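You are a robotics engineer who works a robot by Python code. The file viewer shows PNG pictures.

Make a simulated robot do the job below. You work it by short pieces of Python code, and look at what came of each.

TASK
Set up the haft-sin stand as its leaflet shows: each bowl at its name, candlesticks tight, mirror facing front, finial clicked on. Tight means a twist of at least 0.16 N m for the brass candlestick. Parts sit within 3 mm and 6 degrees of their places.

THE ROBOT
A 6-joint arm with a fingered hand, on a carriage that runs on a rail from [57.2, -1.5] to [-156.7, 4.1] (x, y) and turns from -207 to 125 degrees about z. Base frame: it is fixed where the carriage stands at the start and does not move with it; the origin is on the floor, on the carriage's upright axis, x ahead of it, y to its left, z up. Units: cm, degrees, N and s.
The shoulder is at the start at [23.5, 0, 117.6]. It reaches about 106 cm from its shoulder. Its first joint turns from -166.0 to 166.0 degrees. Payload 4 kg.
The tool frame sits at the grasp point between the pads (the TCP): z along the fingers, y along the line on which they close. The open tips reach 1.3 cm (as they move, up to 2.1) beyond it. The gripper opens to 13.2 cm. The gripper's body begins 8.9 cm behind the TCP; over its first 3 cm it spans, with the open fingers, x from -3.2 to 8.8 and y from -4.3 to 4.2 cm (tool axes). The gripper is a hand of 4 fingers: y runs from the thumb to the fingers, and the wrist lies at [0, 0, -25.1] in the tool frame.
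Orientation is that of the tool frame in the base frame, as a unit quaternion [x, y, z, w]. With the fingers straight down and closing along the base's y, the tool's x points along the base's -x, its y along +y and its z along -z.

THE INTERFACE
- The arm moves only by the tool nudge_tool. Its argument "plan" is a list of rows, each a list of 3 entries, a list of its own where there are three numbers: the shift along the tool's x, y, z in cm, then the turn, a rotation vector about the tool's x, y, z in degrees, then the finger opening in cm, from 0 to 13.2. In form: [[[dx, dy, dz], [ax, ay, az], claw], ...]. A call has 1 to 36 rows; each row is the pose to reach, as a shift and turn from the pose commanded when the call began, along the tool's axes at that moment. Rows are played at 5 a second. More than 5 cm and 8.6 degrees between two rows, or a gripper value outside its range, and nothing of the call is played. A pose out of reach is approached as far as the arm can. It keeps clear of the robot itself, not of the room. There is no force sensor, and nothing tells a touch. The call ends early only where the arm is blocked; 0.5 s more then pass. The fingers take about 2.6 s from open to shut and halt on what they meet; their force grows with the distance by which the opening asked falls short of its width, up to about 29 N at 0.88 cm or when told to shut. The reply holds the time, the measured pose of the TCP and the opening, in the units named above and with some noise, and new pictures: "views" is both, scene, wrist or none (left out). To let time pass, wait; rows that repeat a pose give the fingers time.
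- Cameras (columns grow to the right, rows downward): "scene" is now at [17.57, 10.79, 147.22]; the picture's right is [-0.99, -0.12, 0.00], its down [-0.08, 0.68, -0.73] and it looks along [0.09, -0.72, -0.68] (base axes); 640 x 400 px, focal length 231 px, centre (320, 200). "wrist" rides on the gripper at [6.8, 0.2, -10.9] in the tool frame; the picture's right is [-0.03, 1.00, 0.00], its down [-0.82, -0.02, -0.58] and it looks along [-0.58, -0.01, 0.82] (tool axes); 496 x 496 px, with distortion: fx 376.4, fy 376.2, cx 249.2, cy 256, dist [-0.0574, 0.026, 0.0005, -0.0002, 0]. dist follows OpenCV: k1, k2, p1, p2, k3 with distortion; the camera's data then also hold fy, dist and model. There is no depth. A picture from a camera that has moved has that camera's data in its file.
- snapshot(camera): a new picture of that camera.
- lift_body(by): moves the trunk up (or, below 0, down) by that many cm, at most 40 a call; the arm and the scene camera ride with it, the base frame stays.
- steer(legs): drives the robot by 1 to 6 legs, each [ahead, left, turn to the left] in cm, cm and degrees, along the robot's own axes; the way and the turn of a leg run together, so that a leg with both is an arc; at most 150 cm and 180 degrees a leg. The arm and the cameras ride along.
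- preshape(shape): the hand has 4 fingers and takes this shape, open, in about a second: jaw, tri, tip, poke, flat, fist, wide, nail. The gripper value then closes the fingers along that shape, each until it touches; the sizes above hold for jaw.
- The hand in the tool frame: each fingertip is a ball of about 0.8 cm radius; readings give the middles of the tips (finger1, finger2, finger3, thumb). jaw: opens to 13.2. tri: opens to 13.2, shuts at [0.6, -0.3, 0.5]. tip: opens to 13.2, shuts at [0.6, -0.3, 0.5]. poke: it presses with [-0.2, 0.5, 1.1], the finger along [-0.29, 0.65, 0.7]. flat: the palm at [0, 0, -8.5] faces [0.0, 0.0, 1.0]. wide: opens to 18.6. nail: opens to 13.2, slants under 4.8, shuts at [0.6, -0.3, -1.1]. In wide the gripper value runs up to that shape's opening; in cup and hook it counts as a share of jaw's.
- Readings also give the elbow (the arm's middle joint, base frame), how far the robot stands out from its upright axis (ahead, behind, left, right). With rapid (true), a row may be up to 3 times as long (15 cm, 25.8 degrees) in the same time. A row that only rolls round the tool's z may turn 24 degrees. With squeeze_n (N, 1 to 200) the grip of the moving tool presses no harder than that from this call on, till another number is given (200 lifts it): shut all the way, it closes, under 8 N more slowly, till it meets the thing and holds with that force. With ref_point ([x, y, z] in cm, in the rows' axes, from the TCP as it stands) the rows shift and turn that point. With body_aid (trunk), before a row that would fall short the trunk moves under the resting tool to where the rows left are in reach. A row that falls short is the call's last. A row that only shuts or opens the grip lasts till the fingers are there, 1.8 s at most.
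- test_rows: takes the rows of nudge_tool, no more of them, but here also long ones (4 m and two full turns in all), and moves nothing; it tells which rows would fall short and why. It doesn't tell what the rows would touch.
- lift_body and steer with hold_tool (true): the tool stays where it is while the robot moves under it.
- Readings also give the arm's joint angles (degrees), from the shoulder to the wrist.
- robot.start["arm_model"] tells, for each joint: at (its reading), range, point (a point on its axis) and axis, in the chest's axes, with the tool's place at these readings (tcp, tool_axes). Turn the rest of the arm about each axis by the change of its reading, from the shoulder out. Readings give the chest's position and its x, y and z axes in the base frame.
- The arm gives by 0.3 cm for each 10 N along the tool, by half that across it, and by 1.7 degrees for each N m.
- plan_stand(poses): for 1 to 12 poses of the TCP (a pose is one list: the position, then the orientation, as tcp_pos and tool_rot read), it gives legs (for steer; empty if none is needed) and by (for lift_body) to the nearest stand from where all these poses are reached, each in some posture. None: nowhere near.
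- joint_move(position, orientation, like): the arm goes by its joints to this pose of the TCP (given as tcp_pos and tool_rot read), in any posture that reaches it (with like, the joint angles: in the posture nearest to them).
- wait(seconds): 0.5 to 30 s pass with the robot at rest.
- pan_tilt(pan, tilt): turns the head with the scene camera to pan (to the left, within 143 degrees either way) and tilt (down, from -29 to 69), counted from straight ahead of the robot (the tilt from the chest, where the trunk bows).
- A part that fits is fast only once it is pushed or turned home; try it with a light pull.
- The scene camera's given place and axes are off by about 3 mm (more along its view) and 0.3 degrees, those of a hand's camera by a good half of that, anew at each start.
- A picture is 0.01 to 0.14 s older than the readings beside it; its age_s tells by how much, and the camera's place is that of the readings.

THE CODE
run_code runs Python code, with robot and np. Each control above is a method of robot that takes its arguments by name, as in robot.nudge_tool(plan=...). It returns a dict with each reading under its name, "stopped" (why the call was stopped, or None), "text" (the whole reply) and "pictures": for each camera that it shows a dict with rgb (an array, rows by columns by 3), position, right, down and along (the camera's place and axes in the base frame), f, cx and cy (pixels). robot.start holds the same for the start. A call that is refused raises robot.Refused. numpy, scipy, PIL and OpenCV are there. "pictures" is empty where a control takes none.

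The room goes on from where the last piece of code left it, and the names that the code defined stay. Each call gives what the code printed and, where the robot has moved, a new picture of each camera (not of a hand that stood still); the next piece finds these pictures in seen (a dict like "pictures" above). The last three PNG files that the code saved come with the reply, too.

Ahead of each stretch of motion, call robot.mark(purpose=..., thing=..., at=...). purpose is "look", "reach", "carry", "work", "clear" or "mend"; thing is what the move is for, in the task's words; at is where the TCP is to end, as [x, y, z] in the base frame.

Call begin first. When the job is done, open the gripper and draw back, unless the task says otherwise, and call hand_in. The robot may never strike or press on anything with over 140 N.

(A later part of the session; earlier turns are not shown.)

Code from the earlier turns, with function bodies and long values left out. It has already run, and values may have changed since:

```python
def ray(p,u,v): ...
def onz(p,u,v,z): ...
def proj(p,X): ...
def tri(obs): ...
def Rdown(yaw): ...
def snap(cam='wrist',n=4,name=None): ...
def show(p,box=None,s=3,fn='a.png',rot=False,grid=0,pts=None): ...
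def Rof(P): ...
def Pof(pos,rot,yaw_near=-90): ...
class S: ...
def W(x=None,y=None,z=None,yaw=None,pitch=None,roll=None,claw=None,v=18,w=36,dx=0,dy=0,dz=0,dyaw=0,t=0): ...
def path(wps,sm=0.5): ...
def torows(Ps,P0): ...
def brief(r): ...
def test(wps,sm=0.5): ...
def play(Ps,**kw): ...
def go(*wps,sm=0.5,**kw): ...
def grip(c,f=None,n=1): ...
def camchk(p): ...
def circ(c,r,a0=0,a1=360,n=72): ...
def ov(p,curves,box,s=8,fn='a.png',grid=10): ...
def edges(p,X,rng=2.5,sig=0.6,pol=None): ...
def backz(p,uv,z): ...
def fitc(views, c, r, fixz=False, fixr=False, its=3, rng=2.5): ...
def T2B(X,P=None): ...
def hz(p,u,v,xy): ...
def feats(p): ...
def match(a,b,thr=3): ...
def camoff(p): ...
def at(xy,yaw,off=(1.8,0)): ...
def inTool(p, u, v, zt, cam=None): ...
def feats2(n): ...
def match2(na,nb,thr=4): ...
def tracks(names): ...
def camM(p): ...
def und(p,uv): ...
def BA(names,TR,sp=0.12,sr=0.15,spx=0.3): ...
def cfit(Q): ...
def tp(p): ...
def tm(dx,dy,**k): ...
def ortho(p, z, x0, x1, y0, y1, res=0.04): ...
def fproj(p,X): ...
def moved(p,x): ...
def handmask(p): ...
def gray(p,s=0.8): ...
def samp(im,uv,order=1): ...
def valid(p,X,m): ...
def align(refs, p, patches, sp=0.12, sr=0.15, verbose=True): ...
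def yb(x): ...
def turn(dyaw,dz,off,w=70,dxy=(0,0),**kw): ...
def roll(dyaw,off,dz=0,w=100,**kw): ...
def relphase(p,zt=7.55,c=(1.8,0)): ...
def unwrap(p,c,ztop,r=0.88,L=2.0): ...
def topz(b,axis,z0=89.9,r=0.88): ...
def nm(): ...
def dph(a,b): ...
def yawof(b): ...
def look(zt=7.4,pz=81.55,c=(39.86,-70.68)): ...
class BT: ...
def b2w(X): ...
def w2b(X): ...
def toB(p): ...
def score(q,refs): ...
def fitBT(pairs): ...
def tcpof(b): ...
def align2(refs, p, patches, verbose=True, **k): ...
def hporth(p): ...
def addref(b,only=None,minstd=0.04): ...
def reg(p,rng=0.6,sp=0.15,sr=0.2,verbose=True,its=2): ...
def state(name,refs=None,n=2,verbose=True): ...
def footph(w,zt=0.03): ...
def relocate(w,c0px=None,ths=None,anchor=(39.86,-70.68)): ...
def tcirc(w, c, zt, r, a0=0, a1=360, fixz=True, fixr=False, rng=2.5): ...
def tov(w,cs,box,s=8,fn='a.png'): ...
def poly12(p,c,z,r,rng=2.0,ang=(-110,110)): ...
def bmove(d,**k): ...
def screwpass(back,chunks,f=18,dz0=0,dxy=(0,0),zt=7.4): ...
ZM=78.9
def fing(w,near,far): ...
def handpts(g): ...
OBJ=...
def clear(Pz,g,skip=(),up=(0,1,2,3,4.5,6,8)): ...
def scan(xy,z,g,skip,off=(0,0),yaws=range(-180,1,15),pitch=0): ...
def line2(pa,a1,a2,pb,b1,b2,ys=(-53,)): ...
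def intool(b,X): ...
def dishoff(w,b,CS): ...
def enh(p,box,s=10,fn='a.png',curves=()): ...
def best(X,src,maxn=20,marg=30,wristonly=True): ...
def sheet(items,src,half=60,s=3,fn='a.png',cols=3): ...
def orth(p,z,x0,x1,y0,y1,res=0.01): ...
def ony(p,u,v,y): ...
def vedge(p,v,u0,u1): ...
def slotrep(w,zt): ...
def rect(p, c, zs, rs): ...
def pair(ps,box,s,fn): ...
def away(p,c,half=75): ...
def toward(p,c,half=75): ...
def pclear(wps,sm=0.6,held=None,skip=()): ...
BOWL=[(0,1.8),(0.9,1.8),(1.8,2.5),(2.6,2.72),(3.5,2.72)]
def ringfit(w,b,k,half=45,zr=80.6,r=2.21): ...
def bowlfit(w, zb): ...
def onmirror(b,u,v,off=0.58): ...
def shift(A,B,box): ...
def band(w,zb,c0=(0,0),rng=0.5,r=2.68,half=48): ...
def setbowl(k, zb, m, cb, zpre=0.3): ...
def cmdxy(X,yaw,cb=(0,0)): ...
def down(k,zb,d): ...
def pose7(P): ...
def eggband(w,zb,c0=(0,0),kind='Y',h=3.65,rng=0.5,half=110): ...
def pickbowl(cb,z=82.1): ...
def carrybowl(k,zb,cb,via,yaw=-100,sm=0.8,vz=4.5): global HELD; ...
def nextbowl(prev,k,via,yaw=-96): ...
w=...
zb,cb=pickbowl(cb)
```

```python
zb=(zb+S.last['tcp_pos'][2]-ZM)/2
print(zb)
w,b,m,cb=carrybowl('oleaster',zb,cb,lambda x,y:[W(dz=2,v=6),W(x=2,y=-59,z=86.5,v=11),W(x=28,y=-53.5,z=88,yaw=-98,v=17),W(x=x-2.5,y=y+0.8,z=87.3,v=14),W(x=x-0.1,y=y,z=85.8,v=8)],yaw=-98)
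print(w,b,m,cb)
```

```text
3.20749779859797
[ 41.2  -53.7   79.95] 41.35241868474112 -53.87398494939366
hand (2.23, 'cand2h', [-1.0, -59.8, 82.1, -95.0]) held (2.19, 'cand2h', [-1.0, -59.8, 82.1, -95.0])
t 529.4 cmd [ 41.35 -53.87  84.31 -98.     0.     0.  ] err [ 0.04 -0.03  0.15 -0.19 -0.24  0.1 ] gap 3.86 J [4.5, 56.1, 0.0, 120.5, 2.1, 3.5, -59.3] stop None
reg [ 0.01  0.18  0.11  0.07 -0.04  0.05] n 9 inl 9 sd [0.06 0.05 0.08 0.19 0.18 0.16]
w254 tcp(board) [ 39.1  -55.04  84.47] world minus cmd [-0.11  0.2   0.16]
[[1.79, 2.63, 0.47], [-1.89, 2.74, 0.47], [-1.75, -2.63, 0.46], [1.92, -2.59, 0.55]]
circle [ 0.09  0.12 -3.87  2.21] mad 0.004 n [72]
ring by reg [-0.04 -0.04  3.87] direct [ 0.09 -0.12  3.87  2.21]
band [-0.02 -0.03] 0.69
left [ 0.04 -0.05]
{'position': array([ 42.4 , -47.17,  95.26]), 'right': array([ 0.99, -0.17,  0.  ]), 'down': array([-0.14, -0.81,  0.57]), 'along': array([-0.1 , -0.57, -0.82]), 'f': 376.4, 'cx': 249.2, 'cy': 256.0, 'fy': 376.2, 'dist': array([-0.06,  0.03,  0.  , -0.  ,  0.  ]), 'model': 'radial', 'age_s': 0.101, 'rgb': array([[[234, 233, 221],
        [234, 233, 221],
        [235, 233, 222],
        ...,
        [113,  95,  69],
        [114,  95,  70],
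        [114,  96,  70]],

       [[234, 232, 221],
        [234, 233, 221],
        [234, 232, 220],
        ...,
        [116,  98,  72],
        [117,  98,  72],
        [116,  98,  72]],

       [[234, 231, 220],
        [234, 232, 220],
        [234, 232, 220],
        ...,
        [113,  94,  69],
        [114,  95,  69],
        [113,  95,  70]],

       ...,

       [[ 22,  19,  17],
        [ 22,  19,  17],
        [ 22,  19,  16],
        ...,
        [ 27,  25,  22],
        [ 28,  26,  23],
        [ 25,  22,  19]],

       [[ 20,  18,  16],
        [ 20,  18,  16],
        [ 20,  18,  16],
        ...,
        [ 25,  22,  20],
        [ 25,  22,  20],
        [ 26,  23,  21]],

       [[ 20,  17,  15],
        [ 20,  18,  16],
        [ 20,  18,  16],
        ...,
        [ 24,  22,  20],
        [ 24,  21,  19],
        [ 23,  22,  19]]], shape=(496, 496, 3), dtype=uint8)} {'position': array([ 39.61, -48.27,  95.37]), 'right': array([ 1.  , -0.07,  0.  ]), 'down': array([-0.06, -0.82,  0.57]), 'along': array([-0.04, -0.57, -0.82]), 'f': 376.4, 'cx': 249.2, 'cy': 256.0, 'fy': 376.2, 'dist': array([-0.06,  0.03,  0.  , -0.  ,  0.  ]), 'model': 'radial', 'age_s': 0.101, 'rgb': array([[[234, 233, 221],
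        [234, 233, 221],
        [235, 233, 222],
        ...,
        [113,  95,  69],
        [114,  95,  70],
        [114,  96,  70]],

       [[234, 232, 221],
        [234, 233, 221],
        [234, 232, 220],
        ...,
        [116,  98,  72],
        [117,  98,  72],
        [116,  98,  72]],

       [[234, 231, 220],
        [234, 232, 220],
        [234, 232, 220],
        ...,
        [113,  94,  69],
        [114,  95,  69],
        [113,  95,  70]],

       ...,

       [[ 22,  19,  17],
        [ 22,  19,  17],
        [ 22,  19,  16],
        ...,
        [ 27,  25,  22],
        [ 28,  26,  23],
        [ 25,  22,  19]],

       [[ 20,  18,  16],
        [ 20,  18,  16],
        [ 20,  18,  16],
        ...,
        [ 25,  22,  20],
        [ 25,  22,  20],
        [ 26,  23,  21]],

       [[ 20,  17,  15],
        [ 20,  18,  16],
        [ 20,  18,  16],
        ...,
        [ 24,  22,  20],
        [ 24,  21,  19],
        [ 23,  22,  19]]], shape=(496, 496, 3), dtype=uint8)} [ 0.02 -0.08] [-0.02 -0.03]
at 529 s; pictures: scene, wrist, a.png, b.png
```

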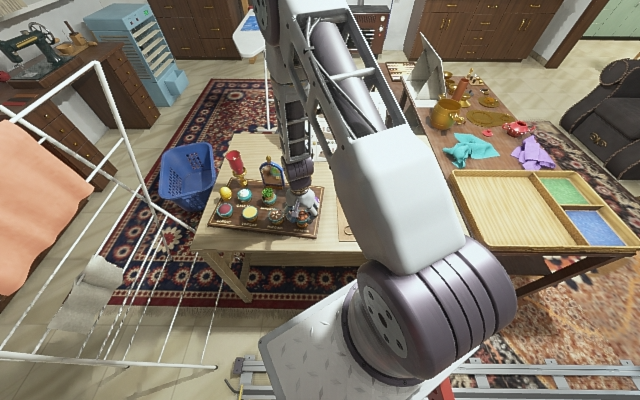

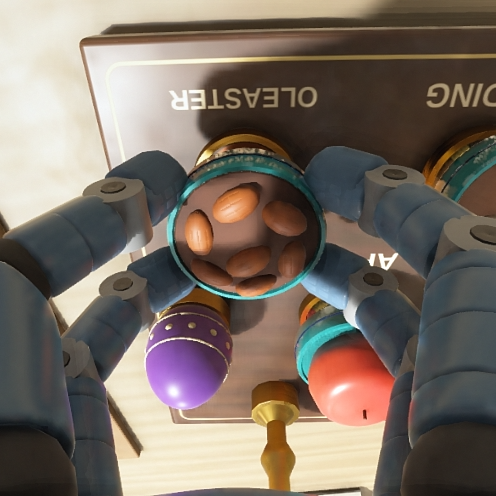

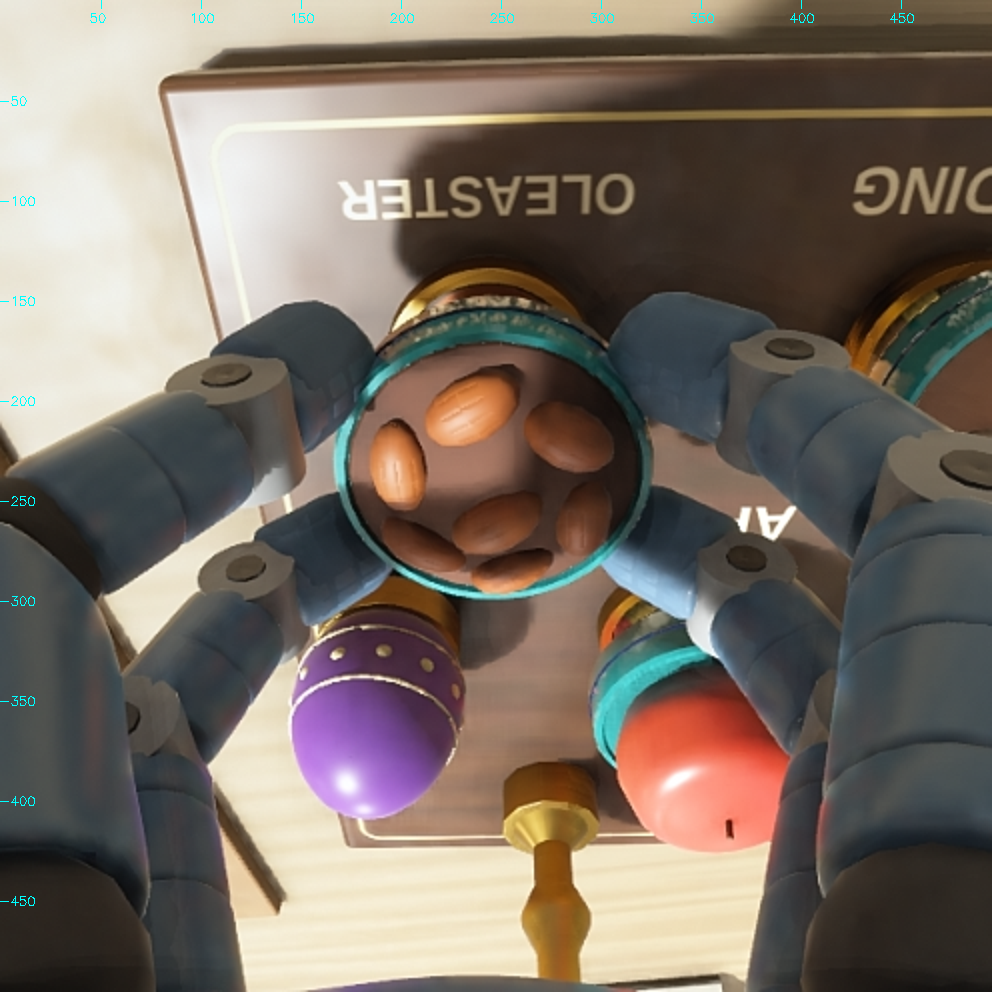

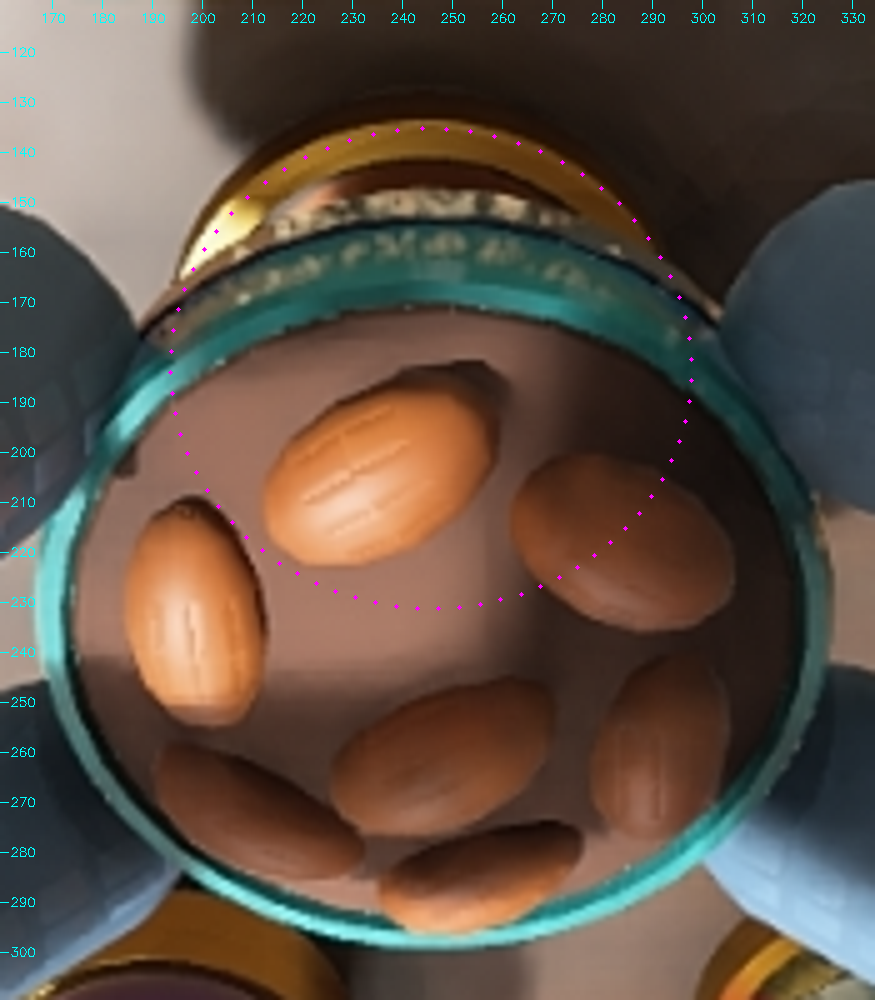

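```python
w,b=down('oleaster',zb,(0.04,-0.05))
print(S.P)
```

```text
t 530.8 cmd [ 41.31 -53.83  83.06 -98.     0.     0.  ] err [-0.11 -0.09  0.04 -0.19 -0.24  0.1 ] gap 3.9 J [4.7, 57.7, 0.0, 119.8, 2.8, 2.6, -60.1] stop None
reg [-0.07  0.12 -0.    0.03  0.04  0.01] n 7 inl 7 sd [0.06 0.04 0.08 0.16 0.19 0.18]
w255 tcp(board) [ 38.96 -55.07  83.25] world minus cmd [-0.22  0.13  0.19]
circle [-0.06  0.   -2.65  2.21] mad 0.008 n [62]
ring by reg [0.   0.1  2.65] direct [-0.06 -0.    2.65  2.21]
band [-0.02 -0.04] 0.54
foot z 80.04148043526583 [[1.79, 2.63, 0.47], [-1.89, 2.74, 0.47], [-1.75, -2.63, 0.46], [1.78, -2.61, 0.47]]
[ 41.31 -53.83  83.06 -98.     0.     0.  ]
at 531 s; pictures: scene, wrist
```

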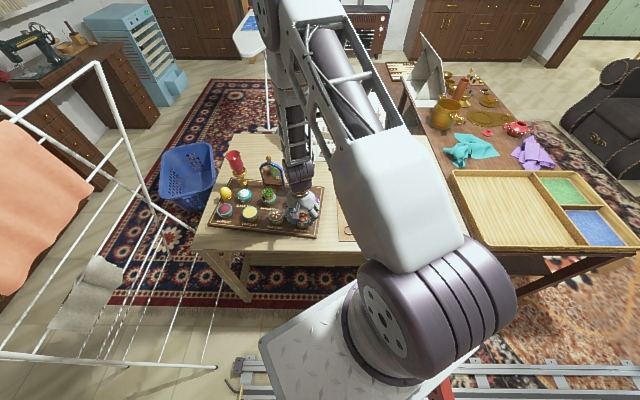

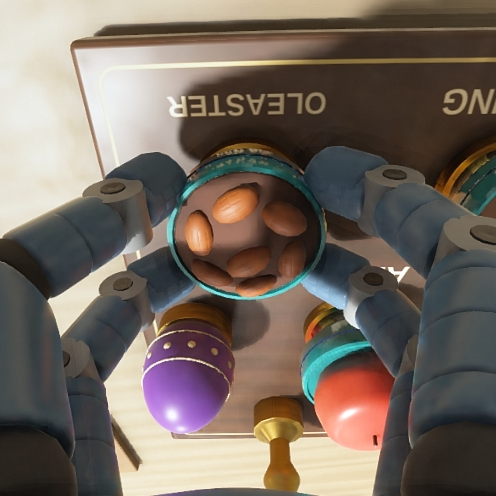

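```python
import inspect
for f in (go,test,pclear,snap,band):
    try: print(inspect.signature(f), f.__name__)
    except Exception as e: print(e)
robot.mark(purpose='clear',thing='oleaster bowl',at=[40,-46,102])
go(W(dz=0.05,claw=5.9,t=0.7),sm=0.1)
```

```text
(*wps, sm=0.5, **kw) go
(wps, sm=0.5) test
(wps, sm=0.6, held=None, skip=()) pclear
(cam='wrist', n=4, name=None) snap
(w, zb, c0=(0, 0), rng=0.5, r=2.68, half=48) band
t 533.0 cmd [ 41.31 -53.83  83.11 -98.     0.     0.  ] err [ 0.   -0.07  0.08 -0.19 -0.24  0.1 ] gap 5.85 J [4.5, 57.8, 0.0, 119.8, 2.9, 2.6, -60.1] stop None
at 533 s; pictures: scene, wrist
```

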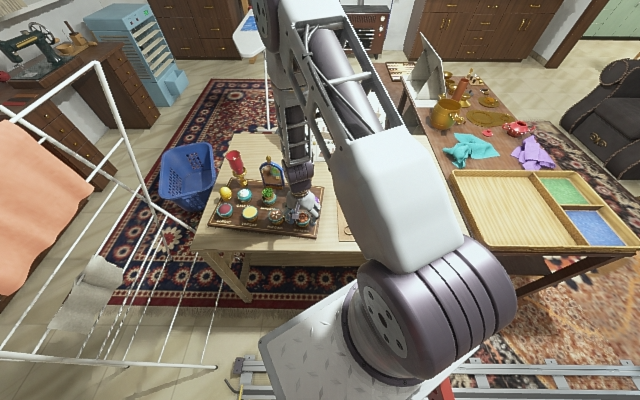

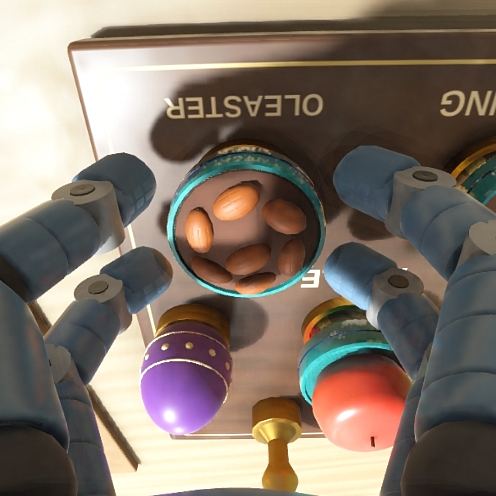

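```python
wps=[W(dz=4.5,v=8),W(x=39,y=-52.5,z=93,claw=8,v=14),W(x=24,y=-52,z=101,yaw=-62,claw=13.2,v=15)]
print(test(wps))
print(pclear(wps,skip=('oleaster',)))
print(list(OBJ.keys()))
```

```text
14 every row is in reach
fingertips at the last pose, as now bent (base frame): [[26.3, -48.7, 100.5], [28.0, -51.9, 100.5], [21.5, -55.3, 100.5], [19.7, -52.1, 100.5]]
None
hand (1.89, 'pudding', [41.3, -53.8, 83.1, -98.0]) held (9, None, None)
1.89
['cand1h', 'cand2h', 'mholdA', 'mholdB', 'CS1', 'CS2', 'MIR0', 'MIR1', 'MIR2', 'MIR3', 'MIR4', 'MIR5', 'MIR6', 'MIR7', 'MIR8', 'sprouts', 'garlic', 'apple', 'eggYh', 'eggY', 'eggP', 'eggPh', 'sumac', 'vinegar', 'pudding']
at 533 s; pictures: scene, wrist
```

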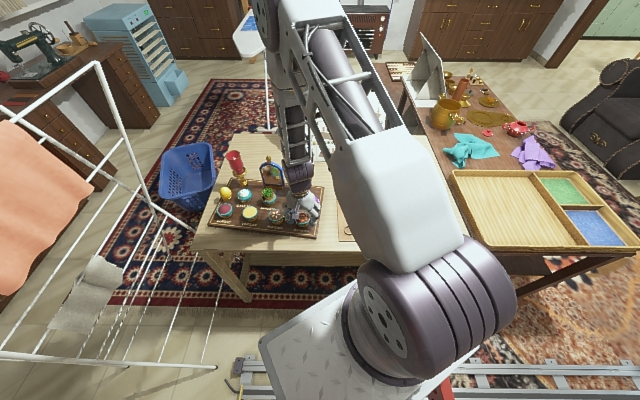

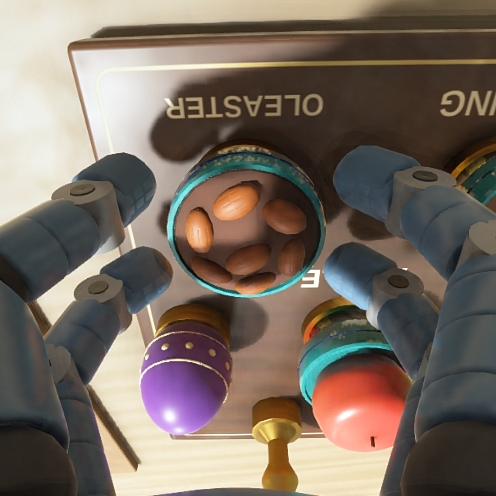

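```python
wps=[W(dz=4.5,v=8),W(x=39,y=-52.5,z=93,claw=8,v=14),W(x=25,y=-52,z=101,yaw=-48,claw=13.2,v=13)]
print(test(wps))
c=pclear(wps,skip=('oleaster',)); assert c>1
robot.mark(purpose='clear',thing='haft-sin stand',at=[25,-52,101])
go(*wps)
s=snap('scene',6); w=snap('wrist',4)
from PIL import Image
im=Image.fromarray(np.asarray(s['rgb']).astype('uint8')).crop((195,135,345,250)).resize((1200,920),Image.LANCZOS); im.save('a.png')
im=Image.fromarray(np.asarray(w['rgb']).astype('uint8')).resize((1240,1240),Image.LANCZOS); im.save('b.png')
```

```text
15 every row is in reach
fingertips at the last pose, as now bent (base frame): [[26.4, -48.2, 100.5], [28.8, -50.9, 100.5], [23.3, -55.8, 100.5], [20.9, -53.1, 100.5]]
None
hand (1.89, 'pudding', [41.3, -53.8, 83.1, -98.0]) held (9, None, None)
t 536.5 cmd [ 25. -52. 101. -48.   0.   0.] err [-0.06  0.04  0.02 -0.01  0.21 -0.09] gap 10.96 J [26.6, 29.2, 0.0, 136.1, 0.9, 14.4, -130.3] stop None
at 537 s; pictures: scene, wrist, a.png, b.png
```

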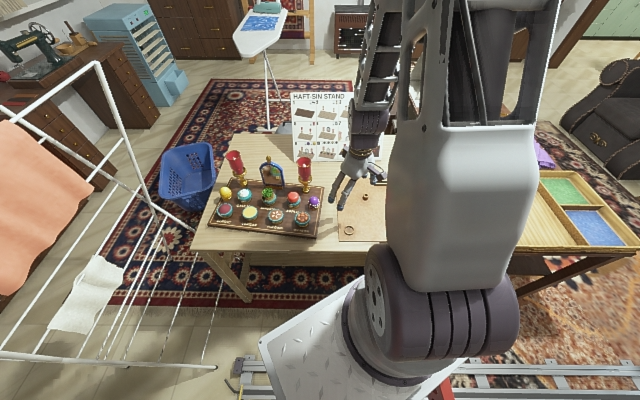

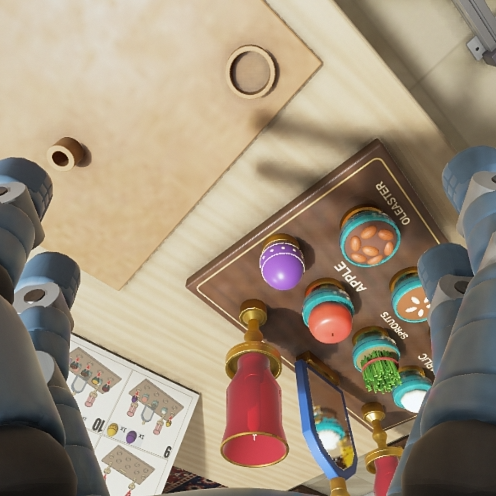

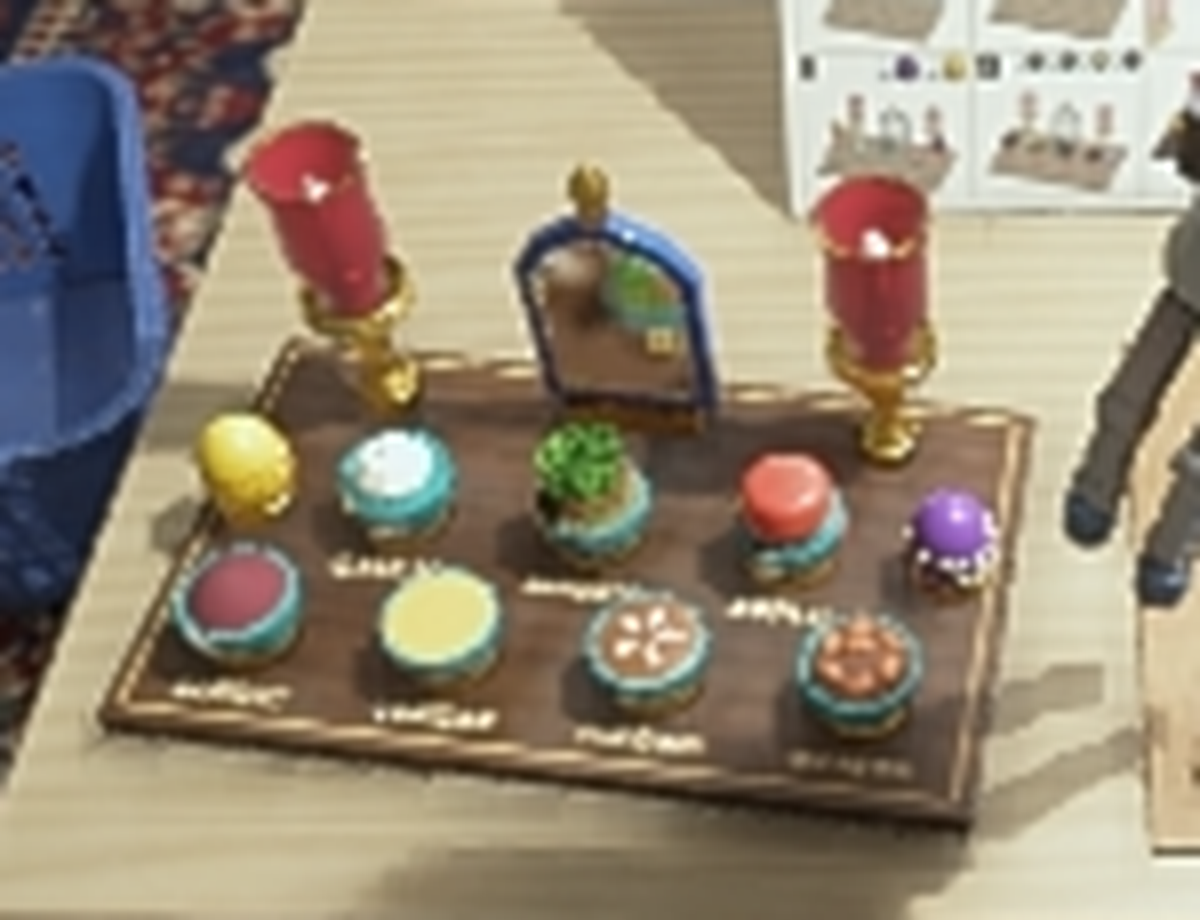

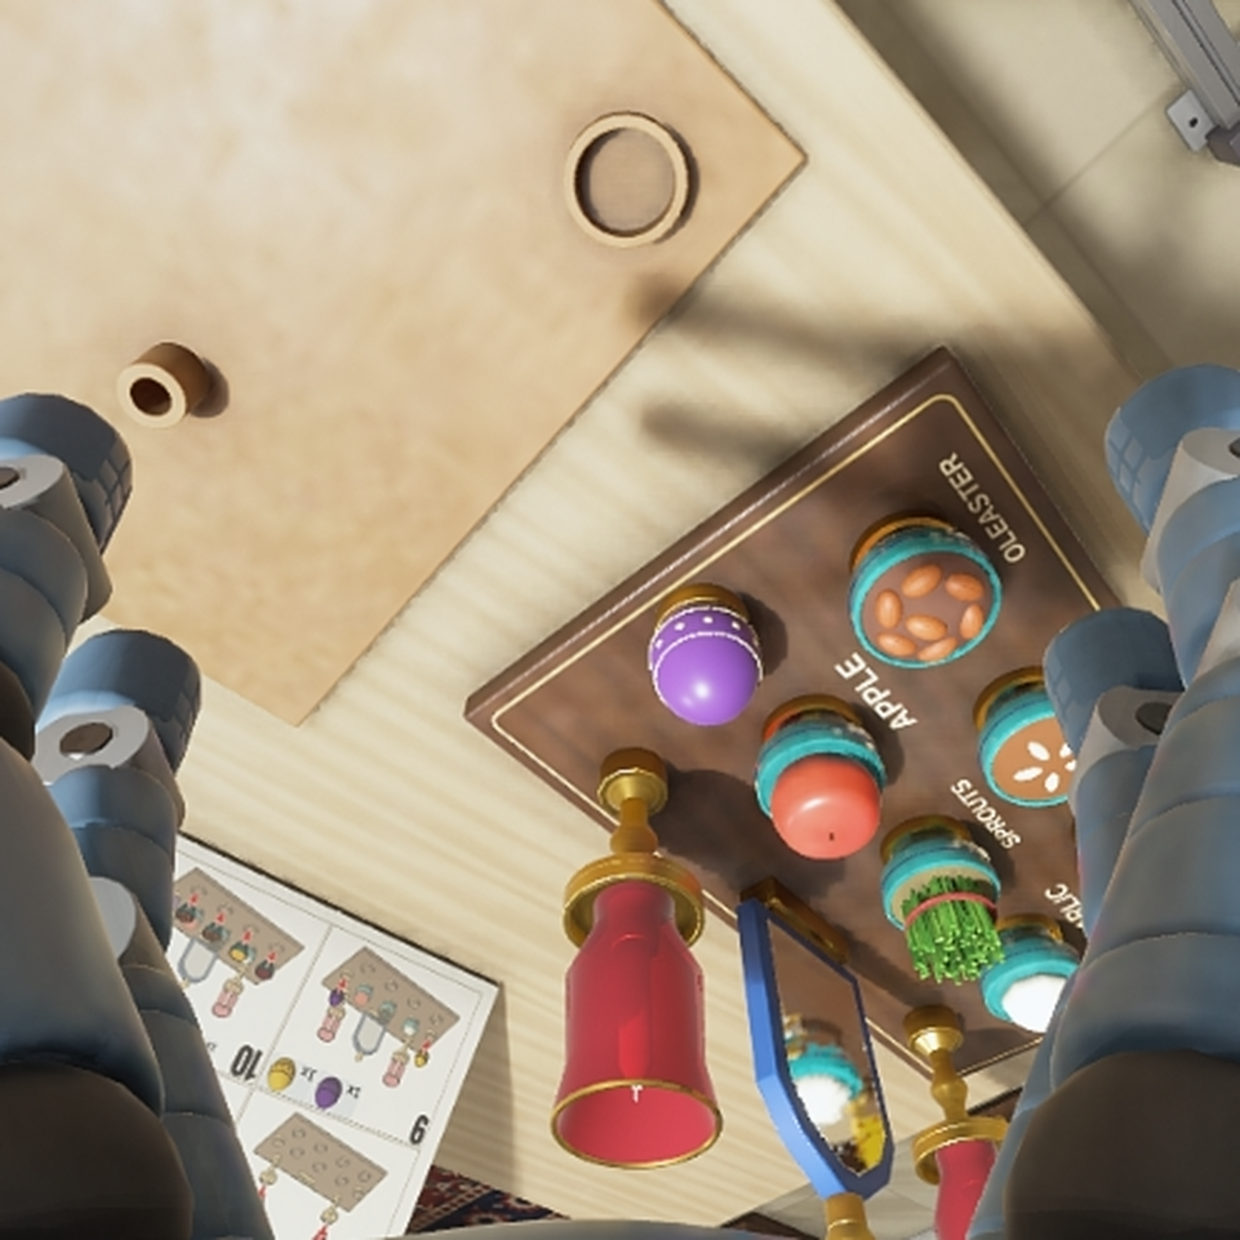

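```python
w=snap('wrist',8)
im=Image.fromarray(np.asarray(w['rgb']).astype('uint8')).crop((240,185,440,400)).resize((1200,1290),Image.LANCZOS).rotate(180); im.save('a.png')
r=robot.snapshot(camera='wrist'); print(r['text'][:400])
```

```text
taken
at 537 s; pictures: a.png
```

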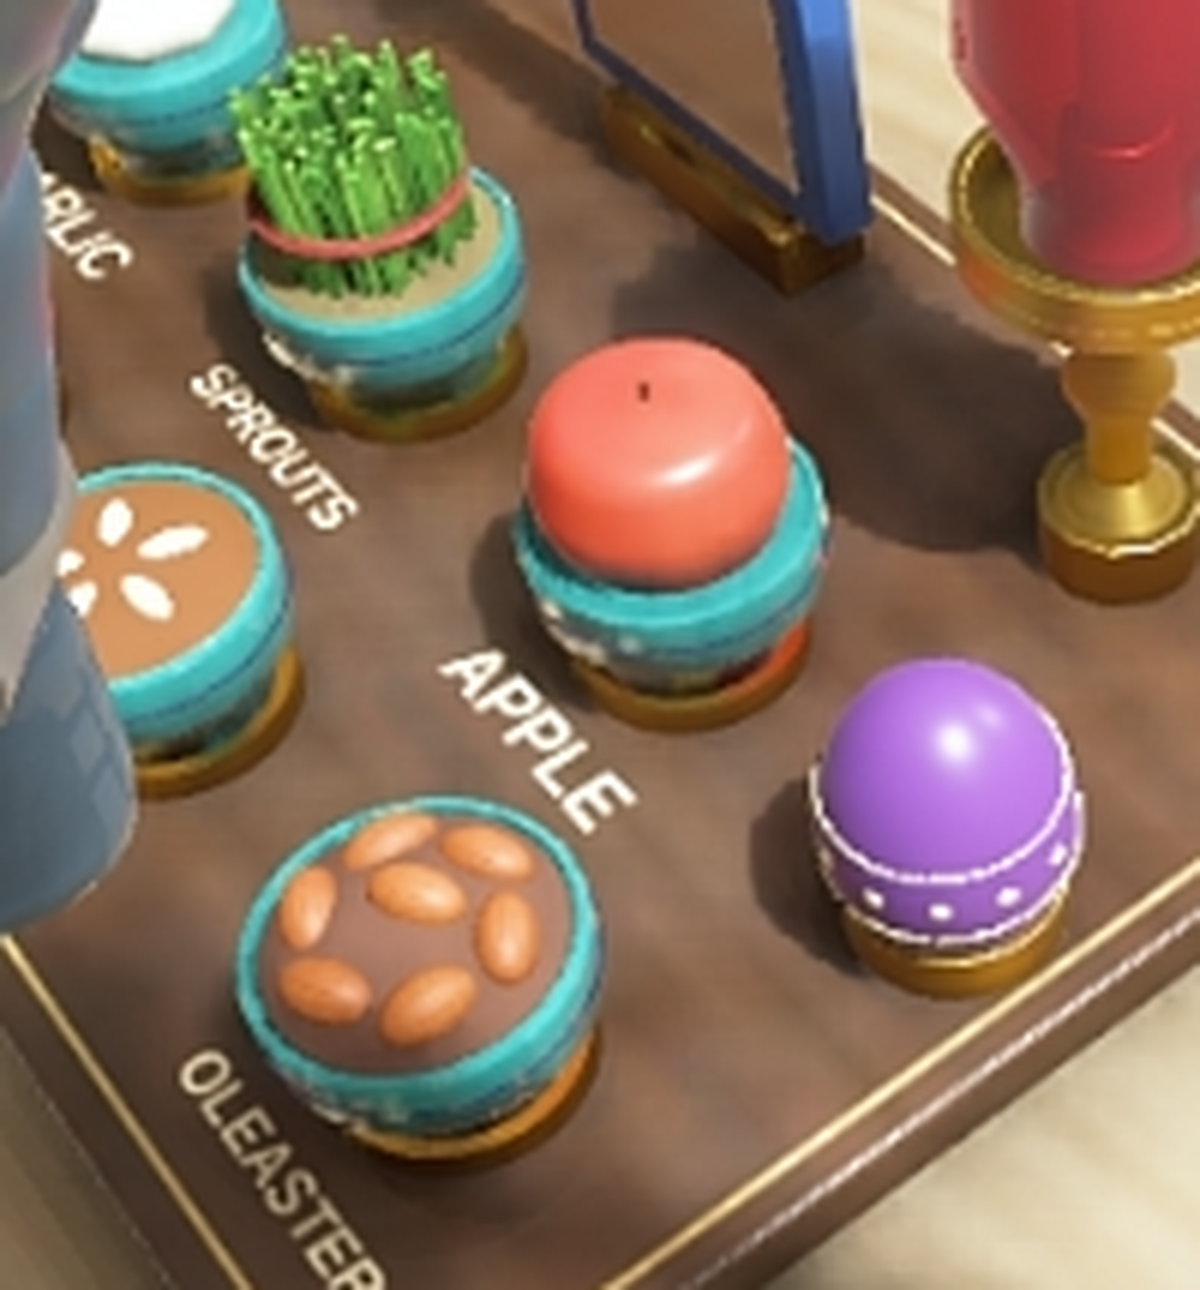

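Request:
hand_in()

```text
Handed in.
```

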